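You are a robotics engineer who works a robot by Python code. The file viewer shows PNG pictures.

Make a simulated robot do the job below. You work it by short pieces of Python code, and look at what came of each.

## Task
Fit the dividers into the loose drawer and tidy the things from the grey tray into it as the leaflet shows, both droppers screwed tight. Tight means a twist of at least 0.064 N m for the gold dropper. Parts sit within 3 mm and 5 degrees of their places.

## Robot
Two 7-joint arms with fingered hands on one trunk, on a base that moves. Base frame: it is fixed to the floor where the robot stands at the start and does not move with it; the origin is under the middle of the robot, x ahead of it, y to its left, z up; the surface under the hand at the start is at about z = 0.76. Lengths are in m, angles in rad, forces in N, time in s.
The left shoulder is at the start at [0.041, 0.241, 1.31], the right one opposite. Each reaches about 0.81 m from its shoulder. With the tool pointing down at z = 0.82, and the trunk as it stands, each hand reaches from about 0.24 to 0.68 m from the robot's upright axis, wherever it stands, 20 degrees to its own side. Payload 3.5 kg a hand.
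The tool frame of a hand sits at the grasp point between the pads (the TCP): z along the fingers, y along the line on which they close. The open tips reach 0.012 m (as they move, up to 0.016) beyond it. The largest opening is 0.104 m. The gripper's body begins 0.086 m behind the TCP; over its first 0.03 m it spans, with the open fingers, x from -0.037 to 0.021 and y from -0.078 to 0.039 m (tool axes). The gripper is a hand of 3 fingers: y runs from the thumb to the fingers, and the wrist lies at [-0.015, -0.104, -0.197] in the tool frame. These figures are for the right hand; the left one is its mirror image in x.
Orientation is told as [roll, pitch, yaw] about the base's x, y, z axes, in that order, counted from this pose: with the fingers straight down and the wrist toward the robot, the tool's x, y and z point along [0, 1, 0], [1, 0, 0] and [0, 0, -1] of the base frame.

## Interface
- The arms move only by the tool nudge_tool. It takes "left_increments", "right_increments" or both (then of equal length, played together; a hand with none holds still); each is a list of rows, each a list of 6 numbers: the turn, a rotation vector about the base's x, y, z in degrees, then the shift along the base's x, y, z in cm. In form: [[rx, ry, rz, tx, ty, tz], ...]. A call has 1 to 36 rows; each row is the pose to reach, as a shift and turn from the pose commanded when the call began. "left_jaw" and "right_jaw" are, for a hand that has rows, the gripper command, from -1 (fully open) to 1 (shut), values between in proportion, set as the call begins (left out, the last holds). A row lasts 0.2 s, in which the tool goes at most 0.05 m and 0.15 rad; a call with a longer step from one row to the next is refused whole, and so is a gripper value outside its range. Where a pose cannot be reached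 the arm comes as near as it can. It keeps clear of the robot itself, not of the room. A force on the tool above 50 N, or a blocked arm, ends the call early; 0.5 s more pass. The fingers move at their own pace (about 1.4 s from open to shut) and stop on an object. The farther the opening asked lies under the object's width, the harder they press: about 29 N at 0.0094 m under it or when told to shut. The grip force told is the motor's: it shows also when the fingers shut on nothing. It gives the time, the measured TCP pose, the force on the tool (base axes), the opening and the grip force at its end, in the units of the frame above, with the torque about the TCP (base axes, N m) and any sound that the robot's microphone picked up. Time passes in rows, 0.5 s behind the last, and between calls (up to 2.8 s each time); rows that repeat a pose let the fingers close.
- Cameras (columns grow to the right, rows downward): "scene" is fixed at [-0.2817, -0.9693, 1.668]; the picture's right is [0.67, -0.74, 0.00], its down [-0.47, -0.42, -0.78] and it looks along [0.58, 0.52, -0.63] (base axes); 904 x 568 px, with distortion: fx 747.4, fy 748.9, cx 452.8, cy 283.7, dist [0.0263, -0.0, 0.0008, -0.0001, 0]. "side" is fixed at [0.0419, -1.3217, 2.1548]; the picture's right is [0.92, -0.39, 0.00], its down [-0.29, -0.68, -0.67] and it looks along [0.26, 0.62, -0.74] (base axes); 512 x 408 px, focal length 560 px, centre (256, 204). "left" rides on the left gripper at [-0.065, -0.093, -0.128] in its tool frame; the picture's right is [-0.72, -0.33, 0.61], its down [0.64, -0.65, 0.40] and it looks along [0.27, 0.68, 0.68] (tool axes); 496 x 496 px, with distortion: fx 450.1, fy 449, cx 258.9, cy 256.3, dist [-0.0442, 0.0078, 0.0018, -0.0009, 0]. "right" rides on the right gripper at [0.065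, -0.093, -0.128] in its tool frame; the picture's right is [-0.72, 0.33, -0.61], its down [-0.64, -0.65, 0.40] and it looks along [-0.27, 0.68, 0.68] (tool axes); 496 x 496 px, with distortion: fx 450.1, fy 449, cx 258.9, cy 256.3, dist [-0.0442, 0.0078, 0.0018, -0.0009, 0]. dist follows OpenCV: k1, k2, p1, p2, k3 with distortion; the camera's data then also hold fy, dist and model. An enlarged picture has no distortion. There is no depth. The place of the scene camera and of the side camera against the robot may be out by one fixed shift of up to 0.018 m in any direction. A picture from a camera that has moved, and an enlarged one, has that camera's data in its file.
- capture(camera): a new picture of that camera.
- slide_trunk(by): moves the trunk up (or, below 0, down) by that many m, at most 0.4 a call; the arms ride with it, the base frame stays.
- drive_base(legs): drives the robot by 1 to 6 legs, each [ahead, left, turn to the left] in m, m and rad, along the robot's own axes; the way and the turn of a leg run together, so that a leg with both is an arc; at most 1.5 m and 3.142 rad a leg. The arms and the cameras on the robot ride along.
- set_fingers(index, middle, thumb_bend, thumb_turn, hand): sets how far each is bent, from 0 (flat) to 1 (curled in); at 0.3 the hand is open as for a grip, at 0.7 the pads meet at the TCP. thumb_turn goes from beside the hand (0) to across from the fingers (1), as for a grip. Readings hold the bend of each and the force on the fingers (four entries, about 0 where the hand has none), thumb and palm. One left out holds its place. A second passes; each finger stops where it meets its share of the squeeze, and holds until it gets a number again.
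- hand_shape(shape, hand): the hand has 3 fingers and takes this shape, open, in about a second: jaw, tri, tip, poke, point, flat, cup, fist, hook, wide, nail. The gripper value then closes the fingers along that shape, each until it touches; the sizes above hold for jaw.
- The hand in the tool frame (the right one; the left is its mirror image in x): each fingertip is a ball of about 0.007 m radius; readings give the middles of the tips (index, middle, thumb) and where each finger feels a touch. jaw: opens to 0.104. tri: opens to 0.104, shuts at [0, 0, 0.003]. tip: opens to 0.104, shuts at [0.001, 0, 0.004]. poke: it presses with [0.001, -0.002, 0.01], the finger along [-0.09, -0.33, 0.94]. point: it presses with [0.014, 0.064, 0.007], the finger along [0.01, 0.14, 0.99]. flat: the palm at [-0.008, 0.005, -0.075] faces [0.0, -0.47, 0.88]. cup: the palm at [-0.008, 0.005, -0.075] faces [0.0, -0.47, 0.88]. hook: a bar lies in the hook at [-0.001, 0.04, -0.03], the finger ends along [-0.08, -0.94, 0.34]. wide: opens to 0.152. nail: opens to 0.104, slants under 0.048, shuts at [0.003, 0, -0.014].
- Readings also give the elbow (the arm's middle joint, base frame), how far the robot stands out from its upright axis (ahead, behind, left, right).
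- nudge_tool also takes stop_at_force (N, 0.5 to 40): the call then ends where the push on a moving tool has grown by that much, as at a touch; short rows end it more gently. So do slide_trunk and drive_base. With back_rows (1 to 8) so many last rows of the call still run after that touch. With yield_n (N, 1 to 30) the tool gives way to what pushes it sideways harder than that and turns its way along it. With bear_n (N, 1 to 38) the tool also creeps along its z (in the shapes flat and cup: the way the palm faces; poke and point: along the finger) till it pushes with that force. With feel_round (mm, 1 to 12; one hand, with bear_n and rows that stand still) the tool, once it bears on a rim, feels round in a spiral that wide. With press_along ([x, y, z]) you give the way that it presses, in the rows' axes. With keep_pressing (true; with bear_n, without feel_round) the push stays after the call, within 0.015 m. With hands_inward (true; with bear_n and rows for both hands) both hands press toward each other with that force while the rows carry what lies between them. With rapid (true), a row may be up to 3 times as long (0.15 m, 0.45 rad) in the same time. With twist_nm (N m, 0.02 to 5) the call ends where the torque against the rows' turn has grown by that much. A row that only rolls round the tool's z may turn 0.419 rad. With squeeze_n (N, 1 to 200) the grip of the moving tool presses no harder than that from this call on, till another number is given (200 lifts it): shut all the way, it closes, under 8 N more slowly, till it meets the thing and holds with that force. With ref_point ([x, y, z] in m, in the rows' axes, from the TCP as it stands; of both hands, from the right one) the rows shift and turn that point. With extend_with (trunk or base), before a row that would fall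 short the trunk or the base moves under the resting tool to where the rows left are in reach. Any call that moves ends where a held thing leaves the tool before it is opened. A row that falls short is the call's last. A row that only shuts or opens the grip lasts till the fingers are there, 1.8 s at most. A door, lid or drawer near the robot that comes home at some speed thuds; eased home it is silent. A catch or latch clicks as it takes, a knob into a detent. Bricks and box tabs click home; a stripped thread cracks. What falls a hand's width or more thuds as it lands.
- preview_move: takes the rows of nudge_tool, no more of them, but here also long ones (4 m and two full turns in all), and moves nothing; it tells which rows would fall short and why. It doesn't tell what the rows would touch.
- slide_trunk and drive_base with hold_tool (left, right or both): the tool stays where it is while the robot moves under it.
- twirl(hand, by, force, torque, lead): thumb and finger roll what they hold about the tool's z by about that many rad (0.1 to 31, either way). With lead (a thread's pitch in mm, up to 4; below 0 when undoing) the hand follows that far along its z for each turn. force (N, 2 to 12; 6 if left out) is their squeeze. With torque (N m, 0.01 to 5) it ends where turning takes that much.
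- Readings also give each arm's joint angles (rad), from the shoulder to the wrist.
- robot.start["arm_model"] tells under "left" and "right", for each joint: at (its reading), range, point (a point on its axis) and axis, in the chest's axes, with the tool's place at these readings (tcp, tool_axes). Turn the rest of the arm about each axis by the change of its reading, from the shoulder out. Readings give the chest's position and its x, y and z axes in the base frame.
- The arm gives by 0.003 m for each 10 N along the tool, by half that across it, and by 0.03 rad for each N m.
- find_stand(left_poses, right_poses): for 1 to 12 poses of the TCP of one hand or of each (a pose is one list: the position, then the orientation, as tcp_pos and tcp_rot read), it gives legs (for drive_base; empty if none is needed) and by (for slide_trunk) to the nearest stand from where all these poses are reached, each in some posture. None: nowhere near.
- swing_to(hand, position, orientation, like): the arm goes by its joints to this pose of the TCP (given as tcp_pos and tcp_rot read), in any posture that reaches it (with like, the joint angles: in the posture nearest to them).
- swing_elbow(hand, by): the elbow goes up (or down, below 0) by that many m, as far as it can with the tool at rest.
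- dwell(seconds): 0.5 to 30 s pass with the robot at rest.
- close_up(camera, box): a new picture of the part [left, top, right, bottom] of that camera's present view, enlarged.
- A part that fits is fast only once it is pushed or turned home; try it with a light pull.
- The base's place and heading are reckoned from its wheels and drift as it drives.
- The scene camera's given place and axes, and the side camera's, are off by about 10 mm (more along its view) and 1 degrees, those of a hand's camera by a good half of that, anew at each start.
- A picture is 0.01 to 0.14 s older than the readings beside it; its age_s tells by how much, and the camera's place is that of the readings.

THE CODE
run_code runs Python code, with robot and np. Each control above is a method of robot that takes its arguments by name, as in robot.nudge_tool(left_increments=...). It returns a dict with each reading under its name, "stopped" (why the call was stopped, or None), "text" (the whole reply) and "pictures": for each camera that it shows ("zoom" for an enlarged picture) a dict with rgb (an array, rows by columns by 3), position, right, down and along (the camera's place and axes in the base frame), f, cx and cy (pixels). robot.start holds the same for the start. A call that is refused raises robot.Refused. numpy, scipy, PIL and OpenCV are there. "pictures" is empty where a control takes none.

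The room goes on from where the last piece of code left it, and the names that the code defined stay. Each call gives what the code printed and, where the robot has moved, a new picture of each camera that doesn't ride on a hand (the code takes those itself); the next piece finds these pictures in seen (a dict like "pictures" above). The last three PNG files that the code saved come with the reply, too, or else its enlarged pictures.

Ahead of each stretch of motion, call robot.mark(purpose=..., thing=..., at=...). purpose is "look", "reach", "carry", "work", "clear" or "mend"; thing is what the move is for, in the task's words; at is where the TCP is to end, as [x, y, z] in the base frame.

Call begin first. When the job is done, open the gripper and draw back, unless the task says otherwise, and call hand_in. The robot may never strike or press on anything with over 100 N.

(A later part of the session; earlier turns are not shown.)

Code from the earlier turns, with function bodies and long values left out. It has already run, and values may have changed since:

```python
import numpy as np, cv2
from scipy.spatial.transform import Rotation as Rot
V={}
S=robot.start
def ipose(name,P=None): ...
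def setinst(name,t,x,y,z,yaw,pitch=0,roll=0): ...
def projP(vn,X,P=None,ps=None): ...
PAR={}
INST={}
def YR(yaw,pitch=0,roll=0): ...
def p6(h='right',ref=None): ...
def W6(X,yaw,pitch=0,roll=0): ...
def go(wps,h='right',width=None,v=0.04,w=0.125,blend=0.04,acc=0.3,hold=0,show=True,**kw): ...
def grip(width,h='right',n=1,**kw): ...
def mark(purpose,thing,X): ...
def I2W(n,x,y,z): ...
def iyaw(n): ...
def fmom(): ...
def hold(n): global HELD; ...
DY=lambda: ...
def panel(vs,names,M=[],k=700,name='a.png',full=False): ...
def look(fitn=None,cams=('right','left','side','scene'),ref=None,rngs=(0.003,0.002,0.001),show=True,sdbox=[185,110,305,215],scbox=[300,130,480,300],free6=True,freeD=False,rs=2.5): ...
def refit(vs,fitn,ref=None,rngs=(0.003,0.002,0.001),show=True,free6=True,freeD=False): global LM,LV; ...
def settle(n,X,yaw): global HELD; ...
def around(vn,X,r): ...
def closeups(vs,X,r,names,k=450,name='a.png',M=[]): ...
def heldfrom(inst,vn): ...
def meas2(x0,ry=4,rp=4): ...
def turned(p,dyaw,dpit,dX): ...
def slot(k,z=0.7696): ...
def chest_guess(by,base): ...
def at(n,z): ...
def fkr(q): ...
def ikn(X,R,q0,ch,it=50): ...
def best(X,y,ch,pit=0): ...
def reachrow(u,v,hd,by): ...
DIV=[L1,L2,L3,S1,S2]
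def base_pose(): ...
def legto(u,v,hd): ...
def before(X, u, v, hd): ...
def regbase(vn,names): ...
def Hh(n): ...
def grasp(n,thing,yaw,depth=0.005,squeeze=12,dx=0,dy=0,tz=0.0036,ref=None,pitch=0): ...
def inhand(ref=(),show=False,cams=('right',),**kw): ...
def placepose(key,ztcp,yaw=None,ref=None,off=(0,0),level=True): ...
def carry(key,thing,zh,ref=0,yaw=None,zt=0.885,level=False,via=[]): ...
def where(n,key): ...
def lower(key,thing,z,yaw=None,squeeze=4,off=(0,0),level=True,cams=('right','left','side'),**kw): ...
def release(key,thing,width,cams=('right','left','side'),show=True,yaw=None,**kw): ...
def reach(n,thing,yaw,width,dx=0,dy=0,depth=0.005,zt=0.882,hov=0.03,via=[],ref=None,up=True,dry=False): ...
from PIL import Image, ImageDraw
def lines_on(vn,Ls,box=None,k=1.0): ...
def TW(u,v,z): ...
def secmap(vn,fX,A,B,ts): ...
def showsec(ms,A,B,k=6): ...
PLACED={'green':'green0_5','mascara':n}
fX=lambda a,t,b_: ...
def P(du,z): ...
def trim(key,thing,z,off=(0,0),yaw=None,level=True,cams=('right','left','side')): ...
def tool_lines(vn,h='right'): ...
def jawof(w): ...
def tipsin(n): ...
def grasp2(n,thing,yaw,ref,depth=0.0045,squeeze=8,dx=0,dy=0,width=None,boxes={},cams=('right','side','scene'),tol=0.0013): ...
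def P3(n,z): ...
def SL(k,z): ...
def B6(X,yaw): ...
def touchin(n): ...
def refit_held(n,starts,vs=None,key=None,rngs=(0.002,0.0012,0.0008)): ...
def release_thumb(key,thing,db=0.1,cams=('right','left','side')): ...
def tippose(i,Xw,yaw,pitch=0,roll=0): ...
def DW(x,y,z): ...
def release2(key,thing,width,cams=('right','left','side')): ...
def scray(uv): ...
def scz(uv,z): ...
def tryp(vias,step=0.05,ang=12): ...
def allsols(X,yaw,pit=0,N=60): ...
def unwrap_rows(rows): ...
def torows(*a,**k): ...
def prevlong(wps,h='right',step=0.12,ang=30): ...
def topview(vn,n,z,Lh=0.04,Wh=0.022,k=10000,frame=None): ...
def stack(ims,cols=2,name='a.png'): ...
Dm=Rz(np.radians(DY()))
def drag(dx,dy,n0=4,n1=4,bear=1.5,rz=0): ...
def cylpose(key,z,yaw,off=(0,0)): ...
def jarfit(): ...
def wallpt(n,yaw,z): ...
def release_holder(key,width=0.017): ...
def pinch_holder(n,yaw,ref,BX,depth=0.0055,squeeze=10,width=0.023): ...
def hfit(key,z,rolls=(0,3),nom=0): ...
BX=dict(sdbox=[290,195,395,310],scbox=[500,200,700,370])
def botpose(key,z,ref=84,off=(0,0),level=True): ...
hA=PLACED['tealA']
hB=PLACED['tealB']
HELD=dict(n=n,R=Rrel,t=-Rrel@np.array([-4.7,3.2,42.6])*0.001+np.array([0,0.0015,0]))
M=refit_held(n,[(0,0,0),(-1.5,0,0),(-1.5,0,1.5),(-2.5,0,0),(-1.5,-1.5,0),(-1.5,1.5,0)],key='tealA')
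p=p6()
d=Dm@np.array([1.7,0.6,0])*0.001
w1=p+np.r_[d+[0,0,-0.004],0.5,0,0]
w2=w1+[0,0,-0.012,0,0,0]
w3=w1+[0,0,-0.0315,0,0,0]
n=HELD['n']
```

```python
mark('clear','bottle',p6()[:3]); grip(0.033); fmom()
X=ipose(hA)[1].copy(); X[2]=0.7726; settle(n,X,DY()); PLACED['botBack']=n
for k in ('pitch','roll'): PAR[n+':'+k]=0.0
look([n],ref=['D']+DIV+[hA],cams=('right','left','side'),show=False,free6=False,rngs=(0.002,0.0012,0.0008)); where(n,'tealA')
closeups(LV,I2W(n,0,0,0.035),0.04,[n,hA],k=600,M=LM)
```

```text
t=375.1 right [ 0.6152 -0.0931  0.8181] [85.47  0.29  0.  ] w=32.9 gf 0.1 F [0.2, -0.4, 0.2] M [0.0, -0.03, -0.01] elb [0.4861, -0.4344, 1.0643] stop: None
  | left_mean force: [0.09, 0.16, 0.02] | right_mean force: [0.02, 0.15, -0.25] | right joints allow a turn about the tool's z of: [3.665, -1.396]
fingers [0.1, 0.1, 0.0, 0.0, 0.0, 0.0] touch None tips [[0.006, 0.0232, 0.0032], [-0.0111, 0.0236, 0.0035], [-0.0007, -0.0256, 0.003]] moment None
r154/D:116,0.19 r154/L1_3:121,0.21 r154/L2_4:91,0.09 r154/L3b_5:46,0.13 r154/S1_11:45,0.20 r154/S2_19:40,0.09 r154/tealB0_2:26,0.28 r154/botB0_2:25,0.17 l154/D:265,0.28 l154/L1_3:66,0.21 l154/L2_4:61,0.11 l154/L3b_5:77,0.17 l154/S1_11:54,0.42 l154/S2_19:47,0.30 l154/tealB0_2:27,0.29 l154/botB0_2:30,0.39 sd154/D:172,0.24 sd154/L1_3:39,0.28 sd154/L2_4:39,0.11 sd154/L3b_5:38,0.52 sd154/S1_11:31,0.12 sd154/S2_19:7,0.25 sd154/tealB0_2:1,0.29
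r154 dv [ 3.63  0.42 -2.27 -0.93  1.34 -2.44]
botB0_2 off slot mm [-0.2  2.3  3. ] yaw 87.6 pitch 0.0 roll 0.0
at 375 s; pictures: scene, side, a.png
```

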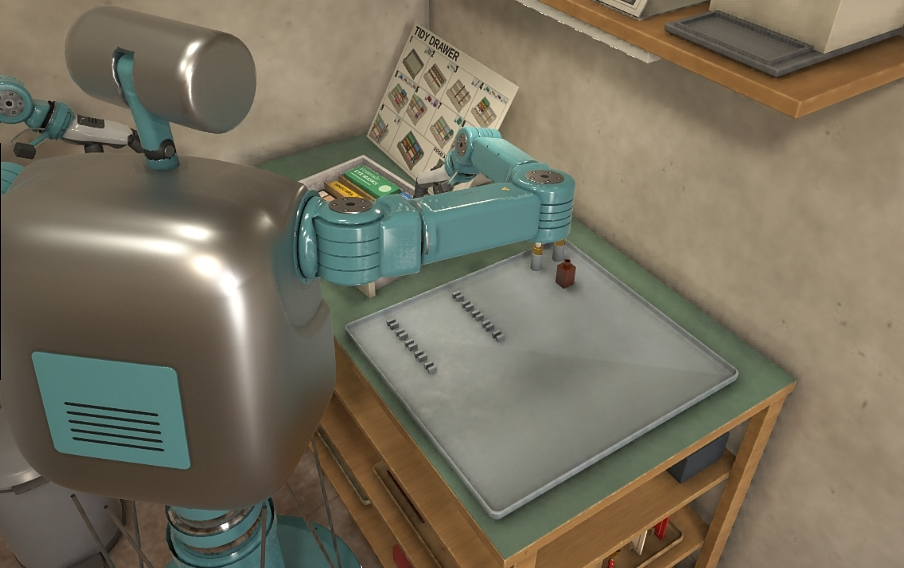

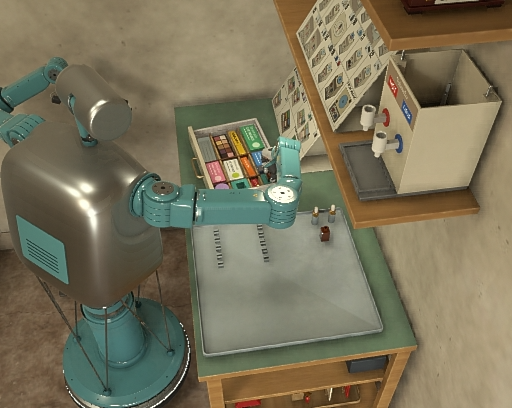

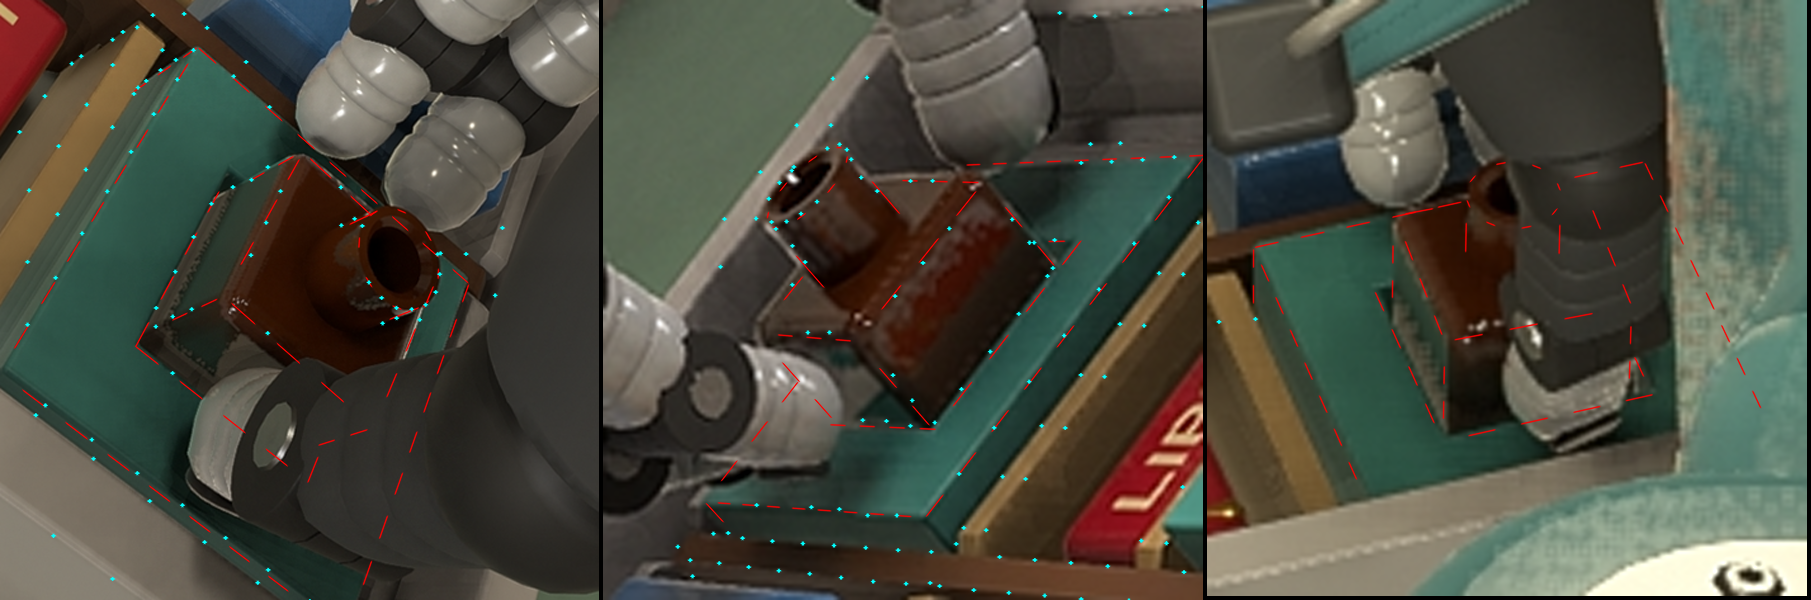

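```python
n='botA0'; yaw=iyaw(n)+90+0.5
print(np.round(ipose(n)[1],4),yaw)
gp=lambda n,yaw: I2W(n,0,0,0.0433-0.0045+0.0035)+YR(yaw)@[0.0025,0.002,0]
g=gp(n,yaw); p=p6()
wps=[np.r_[p[:2],0.858,p[3:]],W6([0.635,-0.27,0.875],79),W6([g[0],g[1],0.868],yaw),W6(g+[0,0,0.014],yaw),W6(g,yaw)]
r=prevlong(wps)
if 'every row' in r['text']:
    mark('reach','bottle',g)
    go(wps[:4],width=0.036,v=[0.02,0.04,0.04,0.015],blend=0.025)
    look([n],ref=['stA','stB'],cams=('right','side','scene'),free6=False,show=False,**BX)
    g=gp(n,yaw); print('err',np.round((p6()[:3]-g)*1000,1),p6(),iyaw(n)); print(np.round(tipsin(n),1))
    panel(LV[:3],[n,'stA','stB'],[],full=True,k=700)
```

```text
[ 0.676  -0.3753  0.7669] 74.70924798704934
6 every row is in reach
t=378.6 right [ 0.6758 -0.3752  0.8243] [75.39 -0.23  0.11] w=35.8 gf 0.0 F [0.2, 0.3, 0.4] M [-0.03, -0.01, -0.02] elb [0.405, -0.5609, 1.0839] stop: None
  | right joints allow a turn about the tool's z of: [3.84, -1.222]
r155/stA:16,0.04 r155/stB:4,0.13 r155/botA0:47,0.10
r155 dv [ 0.1   0.24  0.3  -0.17  0.43 -0.46]
err [ 1.9 -1.1 14.6] [ 0.6756 -0.3748  0.8238 75.4043 -0.2311  0.1293] -17.85570422397885
[[ -8.   26.5  53.5]
 [  8.6  27.1  53.5]
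 [  1.  -24.5  53.4]]
at 379 s; pictures: scene, side
```

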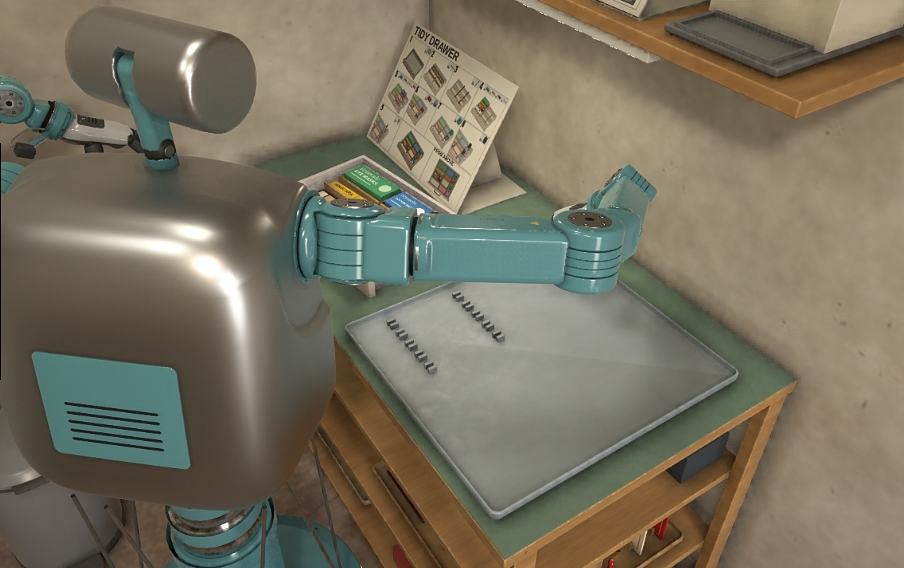

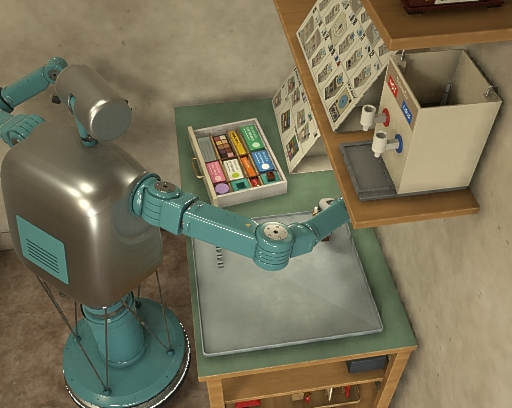

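View /workdir/runs/start0/a.png

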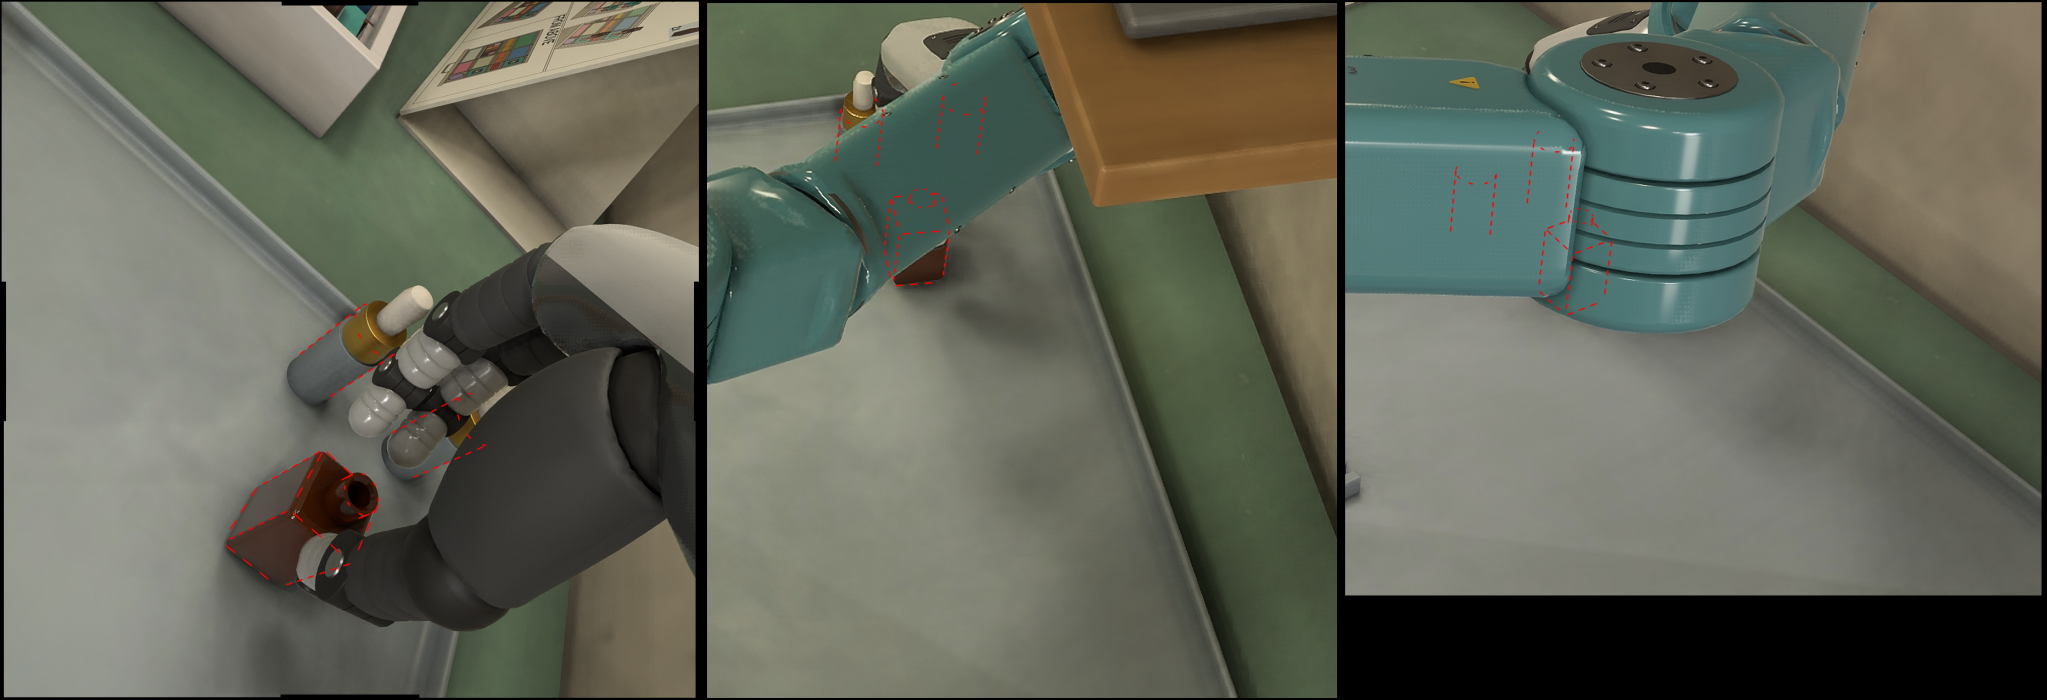

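```python
yaw=73.3; g=gp(n,yaw)+[0.0005,-0.0005,-0.0003]
go([W6(g,yaw)],v=0.005,stop_at_force=3)
if not S['stopped']:
    grip(0.0,squeeze_n=7); fmom()
    look([n],ref=['stA','stB'],cams=('right',),free6=False,show=False,**BX); hold(n)
    print('TCP in part',np.round(-HELD['R'].T@HELD['t']*1000,1),'tips',np.round(tipsin(n),1).tolist(), iyaw(n), p6())
    closeups(LV,I2W(n,0,0,0.03),0.045,[n],k=620,M=LM)
```

```text
t=379.7 right [ 0.6752 -0.3735  0.8096] [73.04  0.4   0.11] w=35.8 gf 0.1 F [-0.3, -0.1, -0.9] M [0.0, -0.02, 0.01] elb [0.4057, -0.5613, 1.0861] stop: None
  | right joints allow a turn about the tool's z of: [0.524, -1.222]
t=380.8 right [ 0.6753 -0.3733  0.81  ] [73.04  0.4   0.11] w=23.0 gf 6.9 F [0.2, -0.1, -0.2] M [0.03, -0.01, 0.01] elb [0.4057, -0.5613, 1.0861] stop: None
  | left_mean force: [-0.05, -0.1, 0.05] | right_mean force: [-0.05, -0.12, 0.1] | right_touch: [[0.0055, 0.0137, 0.0046], [-0.0105, 0.0143, 0.0038], [-0.0002, -0.0131, 0.0031]] | right joints allow a turn about the tool's z of: [0.524, -1.222]
fingers [3.3, 2.1, 0.1, 0.0, 5.3, 0.0] touch [[0.0055, 0.0137, 0.0046], [-0.0105, 0.0143, 0.0038], [-0.0002, -0.0131, 0.0031]] tips [[0.0056, 0.0193, 0.0042], [-0.0113, 0.0196, 0.0041], [-0.0003, -0.0198, 0.0029]] moment 0.002840000000000004
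r156/stA:14,0.04 r156/botA0:30,0.09
r156 dv [ 0.02 -0.39  0.38 -1.18  0.74 -1.07]
TCP in part [-2.9  1.4 42. ] tips [[-9.7, 20.3, 37.7], [7.2, 21.6, 37.8], [-1.4, -18.4, 39.3]] -20.418605468181163 [ 0.6741 -0.3725  0.8089 73.0598  0.3936  0.0935]
at 381 s; pictures: scene, side, a.png
```

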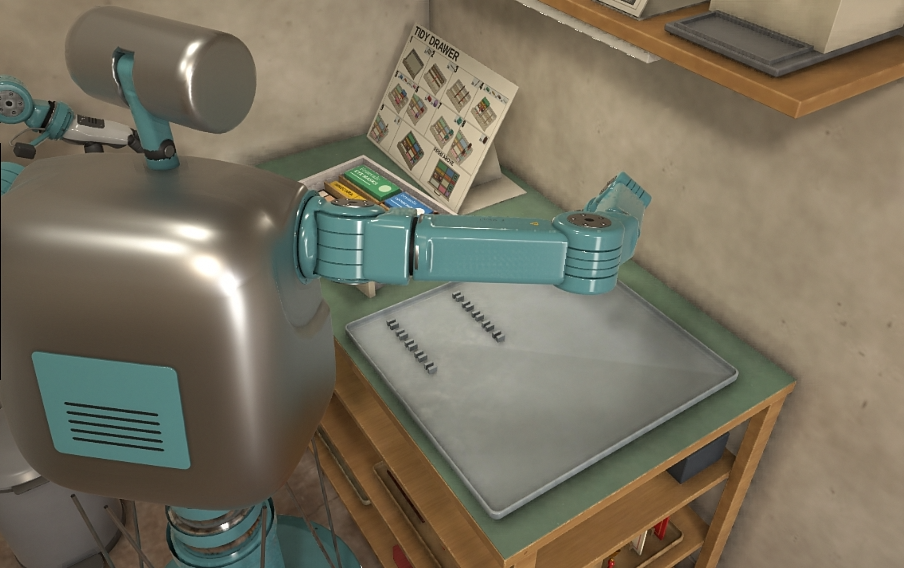

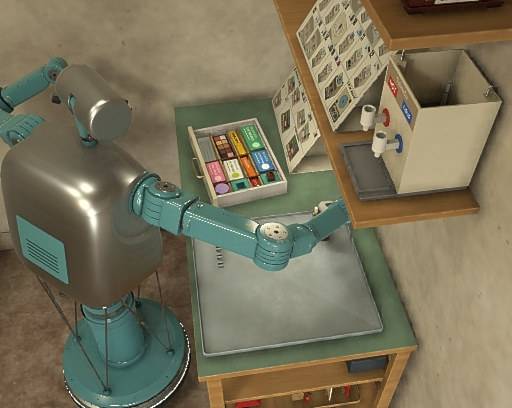

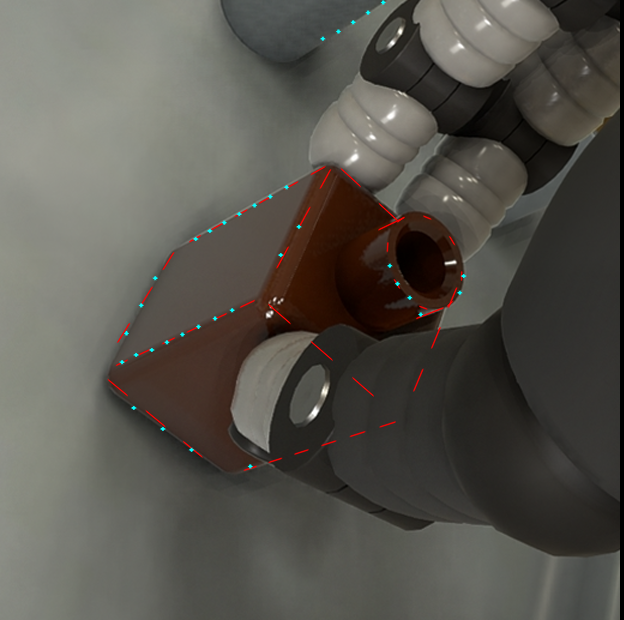

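```python
setinst(n,INST[n],*ipose(n)[1],np.radians(-18.3)); hold(n)
tg=botpose('tealB',0.851); print(tg)
p=p6()
wps=[np.r_[p[:2],0.868,p[3:]],W6([0.60,-0.30,0.885],77),np.r_[tg[:2],0.885,tg[3:]],tg]
r=prevlong(wps)
if 'every row' in r['text']:
    mark('carry','bottle',tg)
    go(wps,v=[0.022,0.04,0.04,0.013],blend=0.03); fmom()
    look(ref=['D']+DIV+[hB],cams=('right','left','side'),show=False); n=HELD['n']; where(n,'tealB'); where(hB,'tealB')
    M=refit_held(n,[(0,0,0),(-1.5,0,0),(1.5,0,0),(-3,0,0),(0,-1.5,0),(0,1.5,0)],key='tealB')
    print('TCP in part',np.round(-HELD['R'].T@HELD['t']*1000,1), np.round(tipsin(n),1).tolist())
    closeups(LV,I2W(n,0,0,0.015),0.045,[n,hB],k=600,M=M)
```

```text
[ 0.5087 -0.0841  0.851  87.5398  0.3936  0.0935]
5 every row is in reach
t=385.2 right [ 0.5101 -0.085   0.8536] [87.36  0.29 -0.34] w=23.2 gf 7.3 F [0.0, -0.2, -0.7] M [-0.01, 0.0, 0.0] elb [0.475, -0.4616, 1.0538] stop: None
  | right_touch: [[0.007, 0.0128, 0.0035], [-0.0116, 0.0135, 0.0042], [-0.0006, -0.0143, 0.0027]] | right joints allow a turn about the tool's z of: [2.618, -3.142]
fingers [3.3, 3.3, 0.0, 0.0, 6.6, 0.0] touch [[0.007, 0.0128, 0.0035], [-0.0116, 0.0135, 0.0042], [-0.0006, -0.0143, 0.0027]] tips [[0.0067, 0.0181, 0.0036], [-0.0118, 0.0177, 0.0043], [-0.0003, -0.0198, 0.0029]] moment 0.011219999999999997
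r157/D:226,0.26 r157/L1_3:6,0.65 r157/L2_4:24,0.34 r157/L3b_5:127,0.24 r157/S1_11:30,0.10 r157/S2_19:28,0.18 r157/tealA1_2:34,0.21 r157/botA0_1:28,0.36 l157/D:250,0.28 l157/L1_3:63,0.24 l157/L2_4:58,0.12 l157/L3b_5:77,0.16 l157/S1_11:55,0.37 l157/S2_19:48,0.29 l157/tealA1_2:39,0.13 l157/botA0_1:40,0.24 sd157/D:154,0.25 sd157/L1_3:10,0.08 sd157/L2_4:17,0.14 sd157/L3b_5:33,0.57 sd157/S1_11:13,0.09 sd157/S2_19:7,0.27 sd157/tealA1_2:4,0.34 sd157/botA0_1:16,0.35
r157 dv [ 1.3   1.47 -1.06 -1.16  1.88 -1.45]
botA0_1 off slot mm [ 0.9  0.2 39.6] yaw 97.1 pitch 2.5 roll 1.1
tealA1_2 off slot mm [ 0.9 -0.5  0. ] yaw 2.2 pitch 0.0 roll 0.0
r157/botA0_1:28,0.15 l157/botA0_1:39,0.17  botA0_1 off slot mm [ 1.4  0.1 39.9] yaw 98.0 pitch 0.7 roll 0.1
r157/botA0_1:28,0.15 l157/botA0_1:40,0.20  botA0_1 off slot mm [ 1.5  0.1 40. ] yaw 98.2 pitch 0.5 roll 0.1
r157/botA0_1:26,0.31 l157/botA0_1:38,0.21  botA0_1 off slot mm [ 1.1  0.3 39.5] yaw 97.3 pitch 2.4 roll 1.2
r157/botA0_1:24,0.36 l157/botA0_1:40,0.12  botA0_1 off slot mm [-1.7  0.4 40.4] yaw 96.0 pitch 2.9 roll 0.0
r157/botA0_1:28,0.16 l157/botA0_1:41,0.18  botA0_1 off slot mm [ 1.5  0.1 40. ] yaw 98.2 pitch 0.5 roll 0.0
r157/botA0_1:28,0.21 l157/botA0_1:39,0.16  botA0_1 off slot mm [ 1.4  0.1 39.9] yaw 97.9 pitch 0.9 roll 0.2
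best botA0_1 off slot mm [ 1.4  0.1 39.9] yaw 98.0 pitch 0.7 roll 0.1
TCP in part [-3.5  2.3 42.6] [[-8.7, 20.8, 38.9], [9.7, 18.9, 38.5], [-4.8, -17.5, 39.8]]
at 385 s; pictures: scene, side, a.png
```

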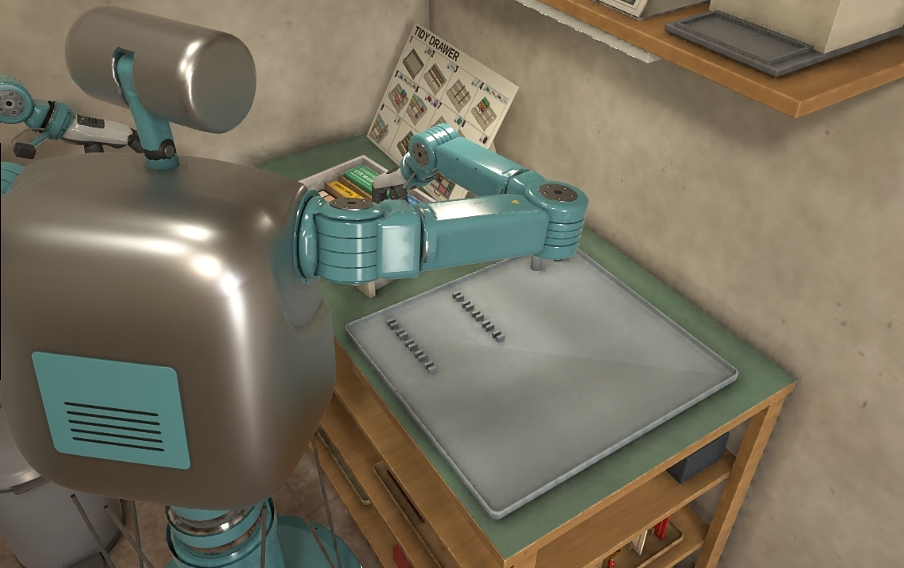

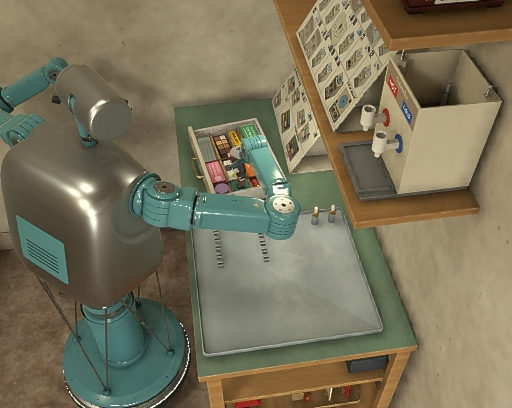

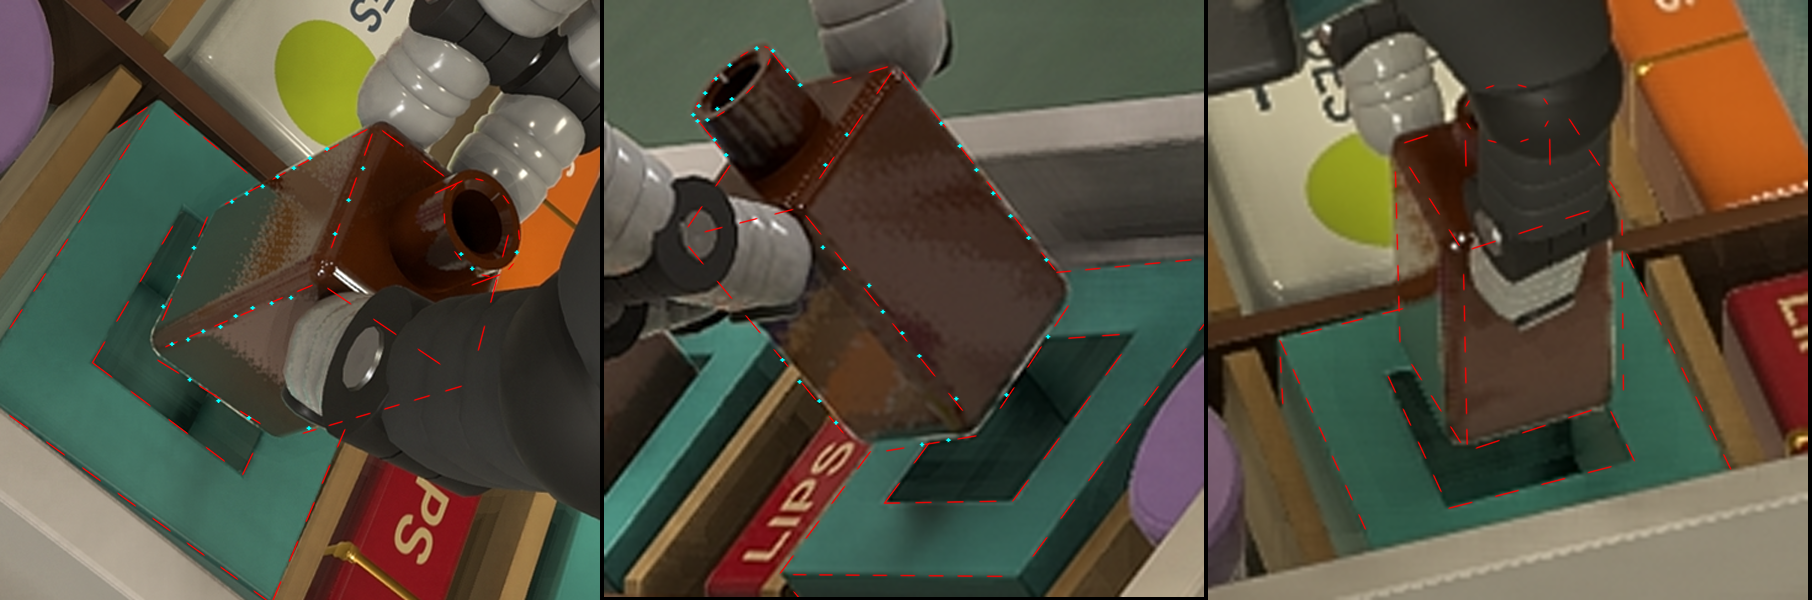

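```python
from scipy.optimize import least_squares
from scipy.spatial import ConvexHull
from scipy.ndimage import map_coordinates, gaussian_filter
print(PAR.get('bottle:L'),[ (k,round(v,5)) for k,v in PAR.items() if k.startswith('bottle') or k.startswith('dropper') or k.startswith('stand')])
def sph(N=400):
    i=np.arange(N)+0.5; ph=np.arccos(1-2*i/N); th=np.pi*(1+5**.5)*i
    return np.c_[np.cos(th)*np.sin(ph),np.sin(th)*np.sin(ph),np.cos(ph)]
SP=sph(600)
def rboxpts(a=0.01315,H=0.0433,r=0.002):
    C=np.array([[sx*(a-r),sy*(a-r),z] for sx in(-1,1) for sy in(-1,1) for z in(r,H-r)])
    return (C[:,None]+r*SP[None]).reshape(-1,3)
def neckpts(R=0.0062,z0=0.0433,z1=0.055):
    t=np.linspace(0,2*np.pi,72,endpoint=False); c=np.c_[R*np.cos(t),R*np.sin(t)]
    return np.r_[np.c_[c,np.full(72,z0)],np.c_[c,np.full(72,z1)]]
def hull2(vn,P):
    uv=projP(vn,P); return uv[ConvexHull(uv).vertices]
def drawhull(vn,Ps,X,r,k=600,gain=1.4,cols=((255,255,0),(0,255,255),(255,0,255),(0,255,0))):
    b=around(vn,X,r); rgb=V[vn]['rgb']; s=k/(b[2]-b[0])
    A=np.array([[s,0,-b[0]*s+0.5*s-0.5],[0,s,-b[1]*s+0.5*s-0.5]])
    im=cv2.warpAffine(rgb,A,(k,int((b[3]-b[1])*s)),flags=cv2.INTER_CUBIC); im=Image.fromarray(np.clip(im*gain,0,255).astype(np.uint8)); d=ImageDraw.Draw(im)
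    for j,P in enumerate(Ps):
        h=hull2(vn,P); h=h@A[:,:2].T+A[:,2]; h=np.r_[h,h[:1]]
        L=np.r_[0,np.cumsum(np.hypot(*np.diff(h,axis=0).T))]
        for t in np.arange(0,L[-1],7):
            x,y=np.interp(t,L,h[:,0]),np.interp(t,L,h[:,1]); d.point([(x,y),(x+.5,y+.5)],fill=cols[j%len(cols)])
    return im
def botP(x,y,z,yaw,pitch=0,roll=0,key='tealB'):
    R=Dm@Rot.from_euler('xyz',np.radians([roll,pitch,yaw])).as_matrix(); t=slot(key)+Dm@np.array([x,y,z])*0.001
    return [rboxpts()@R.T+t,neckpts()@R.T+t]
stack([drawhull(v,botP(0.3,0.2,40,2.8),I2W(n,0,0,0.025),0.036,k=640) for v in LV],3)
```

```text
None [('bottle.L', np.float64(0.02674)), ('bottle.W', np.float64(0.02578)), ('bottle.H', np.float64(0.04327)), ('bottle.r', 0.002), ('bottle.Rn', np.float64(0.00623)), ('bottle.Hn', np.float64(0.05496)), ('stand.R', np.float64(0.01098)), ('stand.H', np.float64(0.04607)), ('dropper.R', np.float64(0.00978)), ('dropper.H', np.float64(0.00671)), ('dropper.Rb', np.float64(0.00559)), ('dropper.Hb', 0.037)]
at 385 s; pictures: a.png
```

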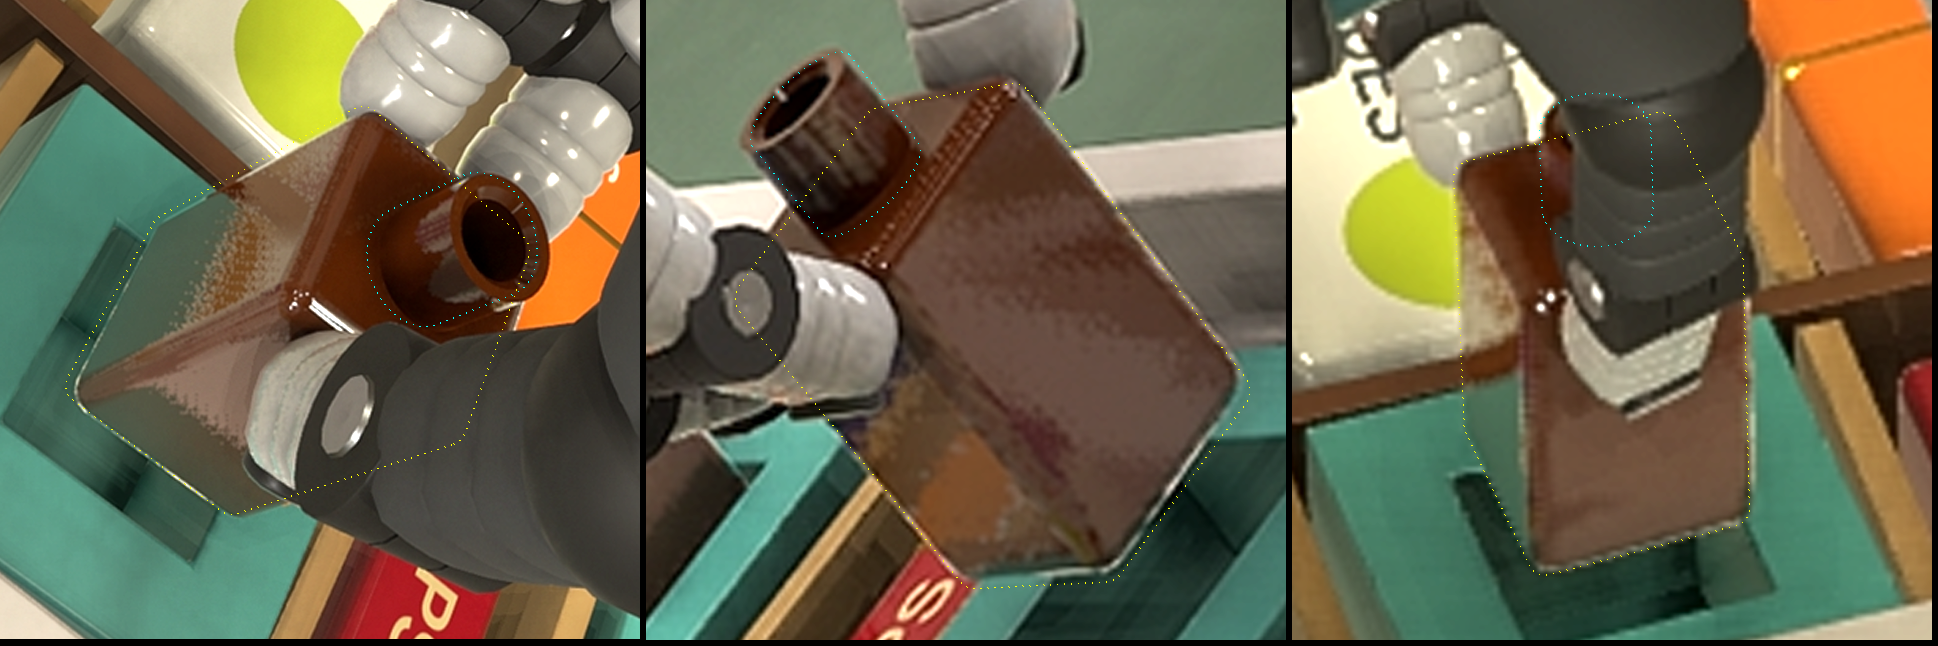

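```python
p=p6(); d=Dm@np.array([0.6,-1.0,0])*0.001
w1=p+np.r_[d+[0,0,-0.005],-0.8,0,0]; w2=w1+[0,0,-0.012,0,0,0]; w3=w1+[0,0,-0.0315,0,0,0]
mark('carry','bottle',w3)
go([w1,w2,w3],v=[0.003,0.004,0.005],blend=0.001,stop_at_force=2.5); fmom()
look([],ref=['D']+DIV,cams=('right','left','side'),show=False)
stack([drawhull(v,botP(0.9,-0.5,4.3,2.2),slot('tealB')+[0,0,0.04],0.04,k=640) for v in LV],3)
```

```text
t=387.9 right [ 0.5092 -0.0863  0.8171] [86.85  0.29 -0.34] w=23.2 gf 7.0 F [-0.2, -1.2, 2.5] M [0.06, 0.0, -0.02] elb [0.4687, -0.4605, 1.0461] stop: None
  | right_touch: [[0.0061, 0.0127, 0.0035], [-0.0111, 0.0125, 0.0044], [0.0009, -0.0136, 0.0027]] | right joints allow a turn about the tool's z of: [2.618, -3.142]
fingers [3.7, 2.5, 0.0, 0.1, 6.4, 0.0] touch [[0.0061, 0.0127, 0.0035], [-0.0111, 0.0125, 0.0044], [0.0009, -0.0136, 0.0027]] tips [[0.0061, 0.0184, 0.0045], [-0.0118, 0.0177, 0.0043], [0.0011, -0.0203, 0.0033]] moment 0.010939999999999998
r158/D:223,0.27 r158/L1_3:4,0.88 r158/L2_4:14,0.31 r158/L3b_5:120,0.16 r158/S1_11:28,0.19 r158/S2_19:23,0.23 l158/D:238,0.27 l158/L1_3:55,0.25 l158/L2_4:57,0.15 l158/L3b_5:77,0.14 l158/S1_11:55,0.38 l158/S2_19:49,0.28 sd158/D:171,0.24 sd158/L1_3:17,0.11 sd158/L2_4:20,0.13 sd158/L3b_5:34,0.55 sd158/S1_11:16,0.09 sd158/S2_19:1,0.29
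r158 dv [ 0.6   1.74 -3.23 -0.66  2.    0.44]
at 388 s; pictures: scene, side, a.png
```

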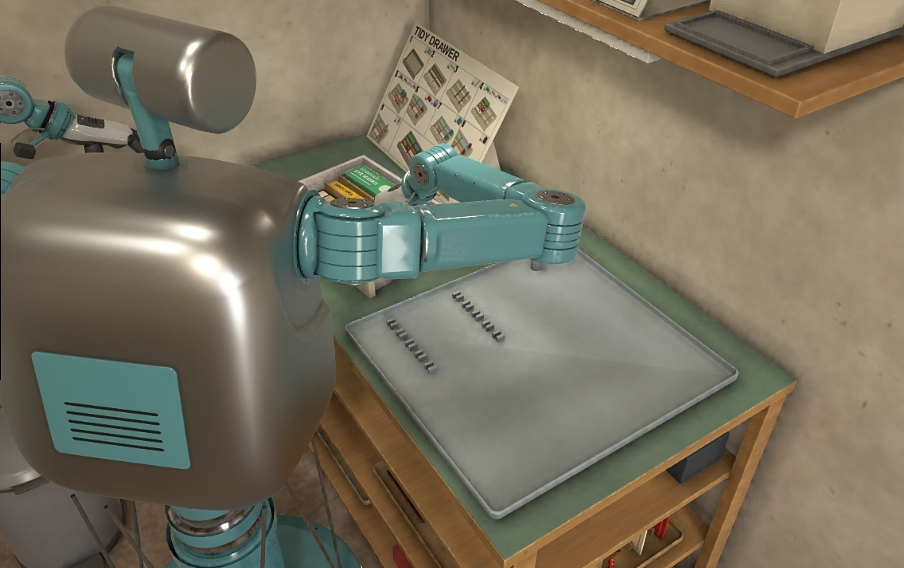

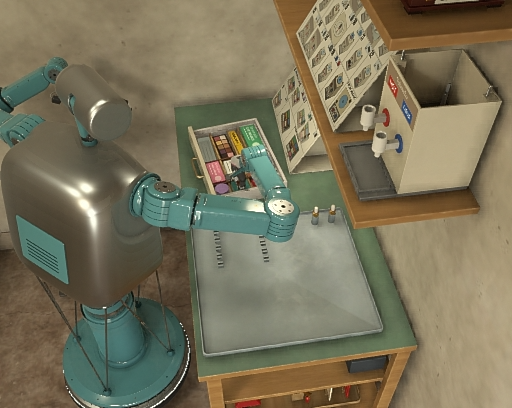

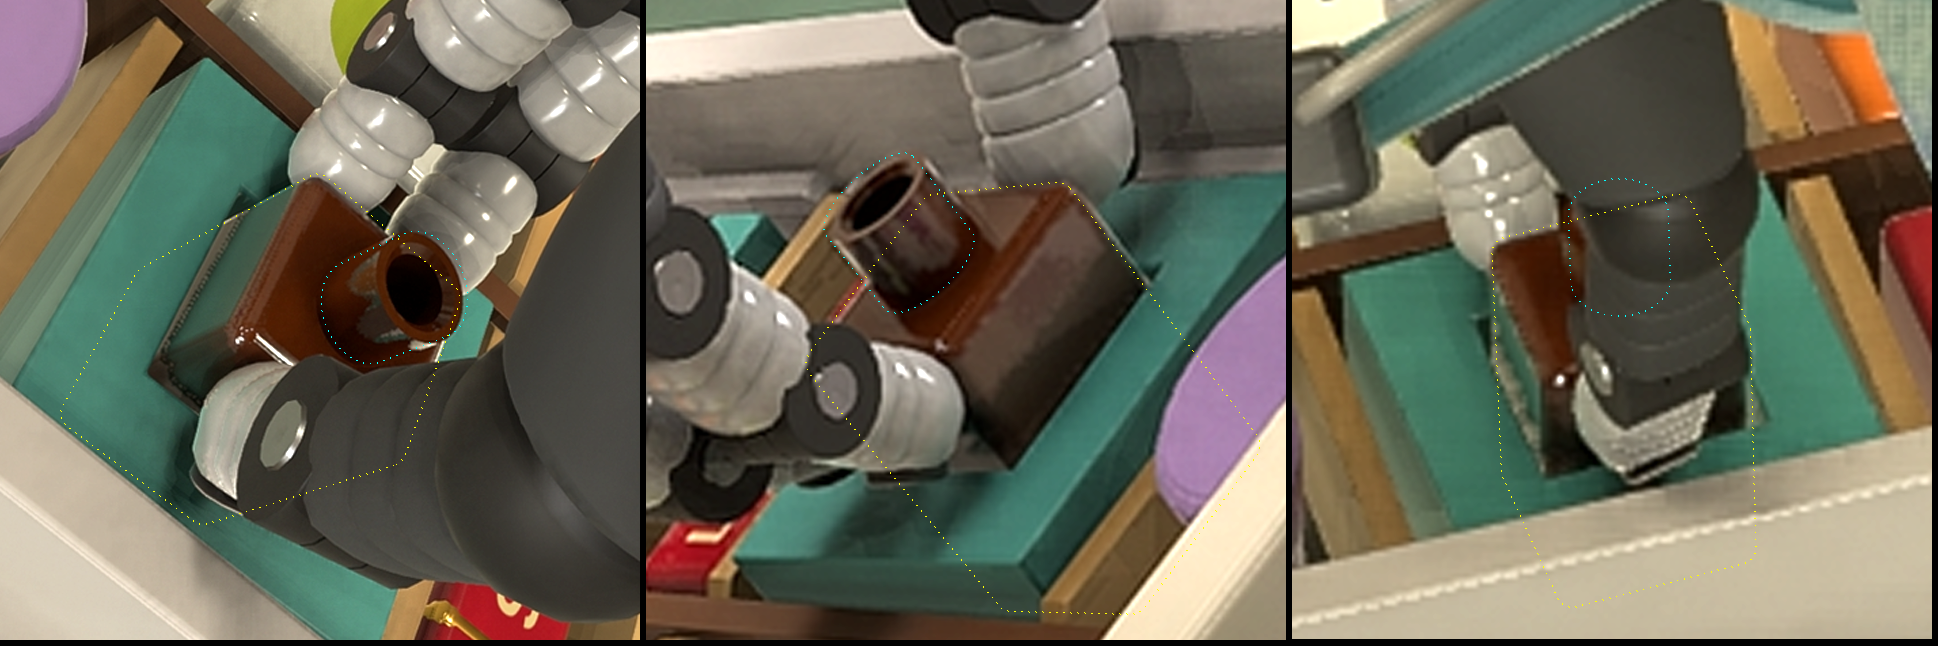

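```python
mark('clear','bottle',p6()[:3]); grip(0.033); fmom()
X=ipose(hB)[1].copy(); X[2]=0.7733; settle(n,X,DY()+2.2); PLACED['botFront']=n
for k in ('pitch','roll'): PAR[n+':'+k]=0.0
look([],ref=['D']+DIV,cams=('right','left','side'),show=False)
stack([drawhull(v,botP(0.6,-0.5,3.6,2.2),slot('tealB')+[0,0,0.04],0.04,k=640) for v in LV],3)
stack([drawhull(v,[],I2W('stA',0,0,0.04),0.05,k=640) for v in ['r149','r150','r155']]+[drawhull(v,[],I2W('stA',0,0,0.04),0.05,k=640) for v in ['sd149','sd150']],3,name='b.png')
```

```text
t=389.0 right [ 0.5087 -0.0863  0.817 ] [86.85  0.29 -0.34] w=31.6 gf 0.1 F [-0.6, -0.9, -0.5] M [0.02, -0.01, 0.01] elb [0.4731, -0.4603, 1.0434] stop: None
  | left_mean force: [0.24, 0.03, -0.18] | right_mean force: [0.0, -0.09, 0.96] | right joints allow a turn about the tool's z of: [2.618, -3.142]
fingers [0.0, 0.1, 0.0, 0.1, 0.0, 0.0] touch None tips [[0.0053, 0.0222, 0.0041], [-0.0121, 0.0222, 0.0041], [0.0, -0.0241, 0.0023]] moment None
r159/D:222,0.27 r159/L2_4:17,0.34 r159/L3b_5:120,0.16 r159/S1_11:28,0.16 r159/S2_19:25,0.23 l159/D:254,0.26 l159/L1_3:56,0.26 l159/L2_4:55,0.13 l159/L3b_5:78,0.15 l159/S1_11:55,0.38 l159/S2_19:48,0.27 sd159/D:171,0.24 sd159/L1_3:15,0.10 sd159/L2_4:20,0.13 sd159/L3b_5:33,0.56 sd159/S1_11:17,0.10 sd159/S2_19:1,0.31
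r159 dv [ 0.61  1.73 -1.04 -0.14  0.68 -0.2 ]
at 389 s; pictures: scene, side, a.png, b.png
```

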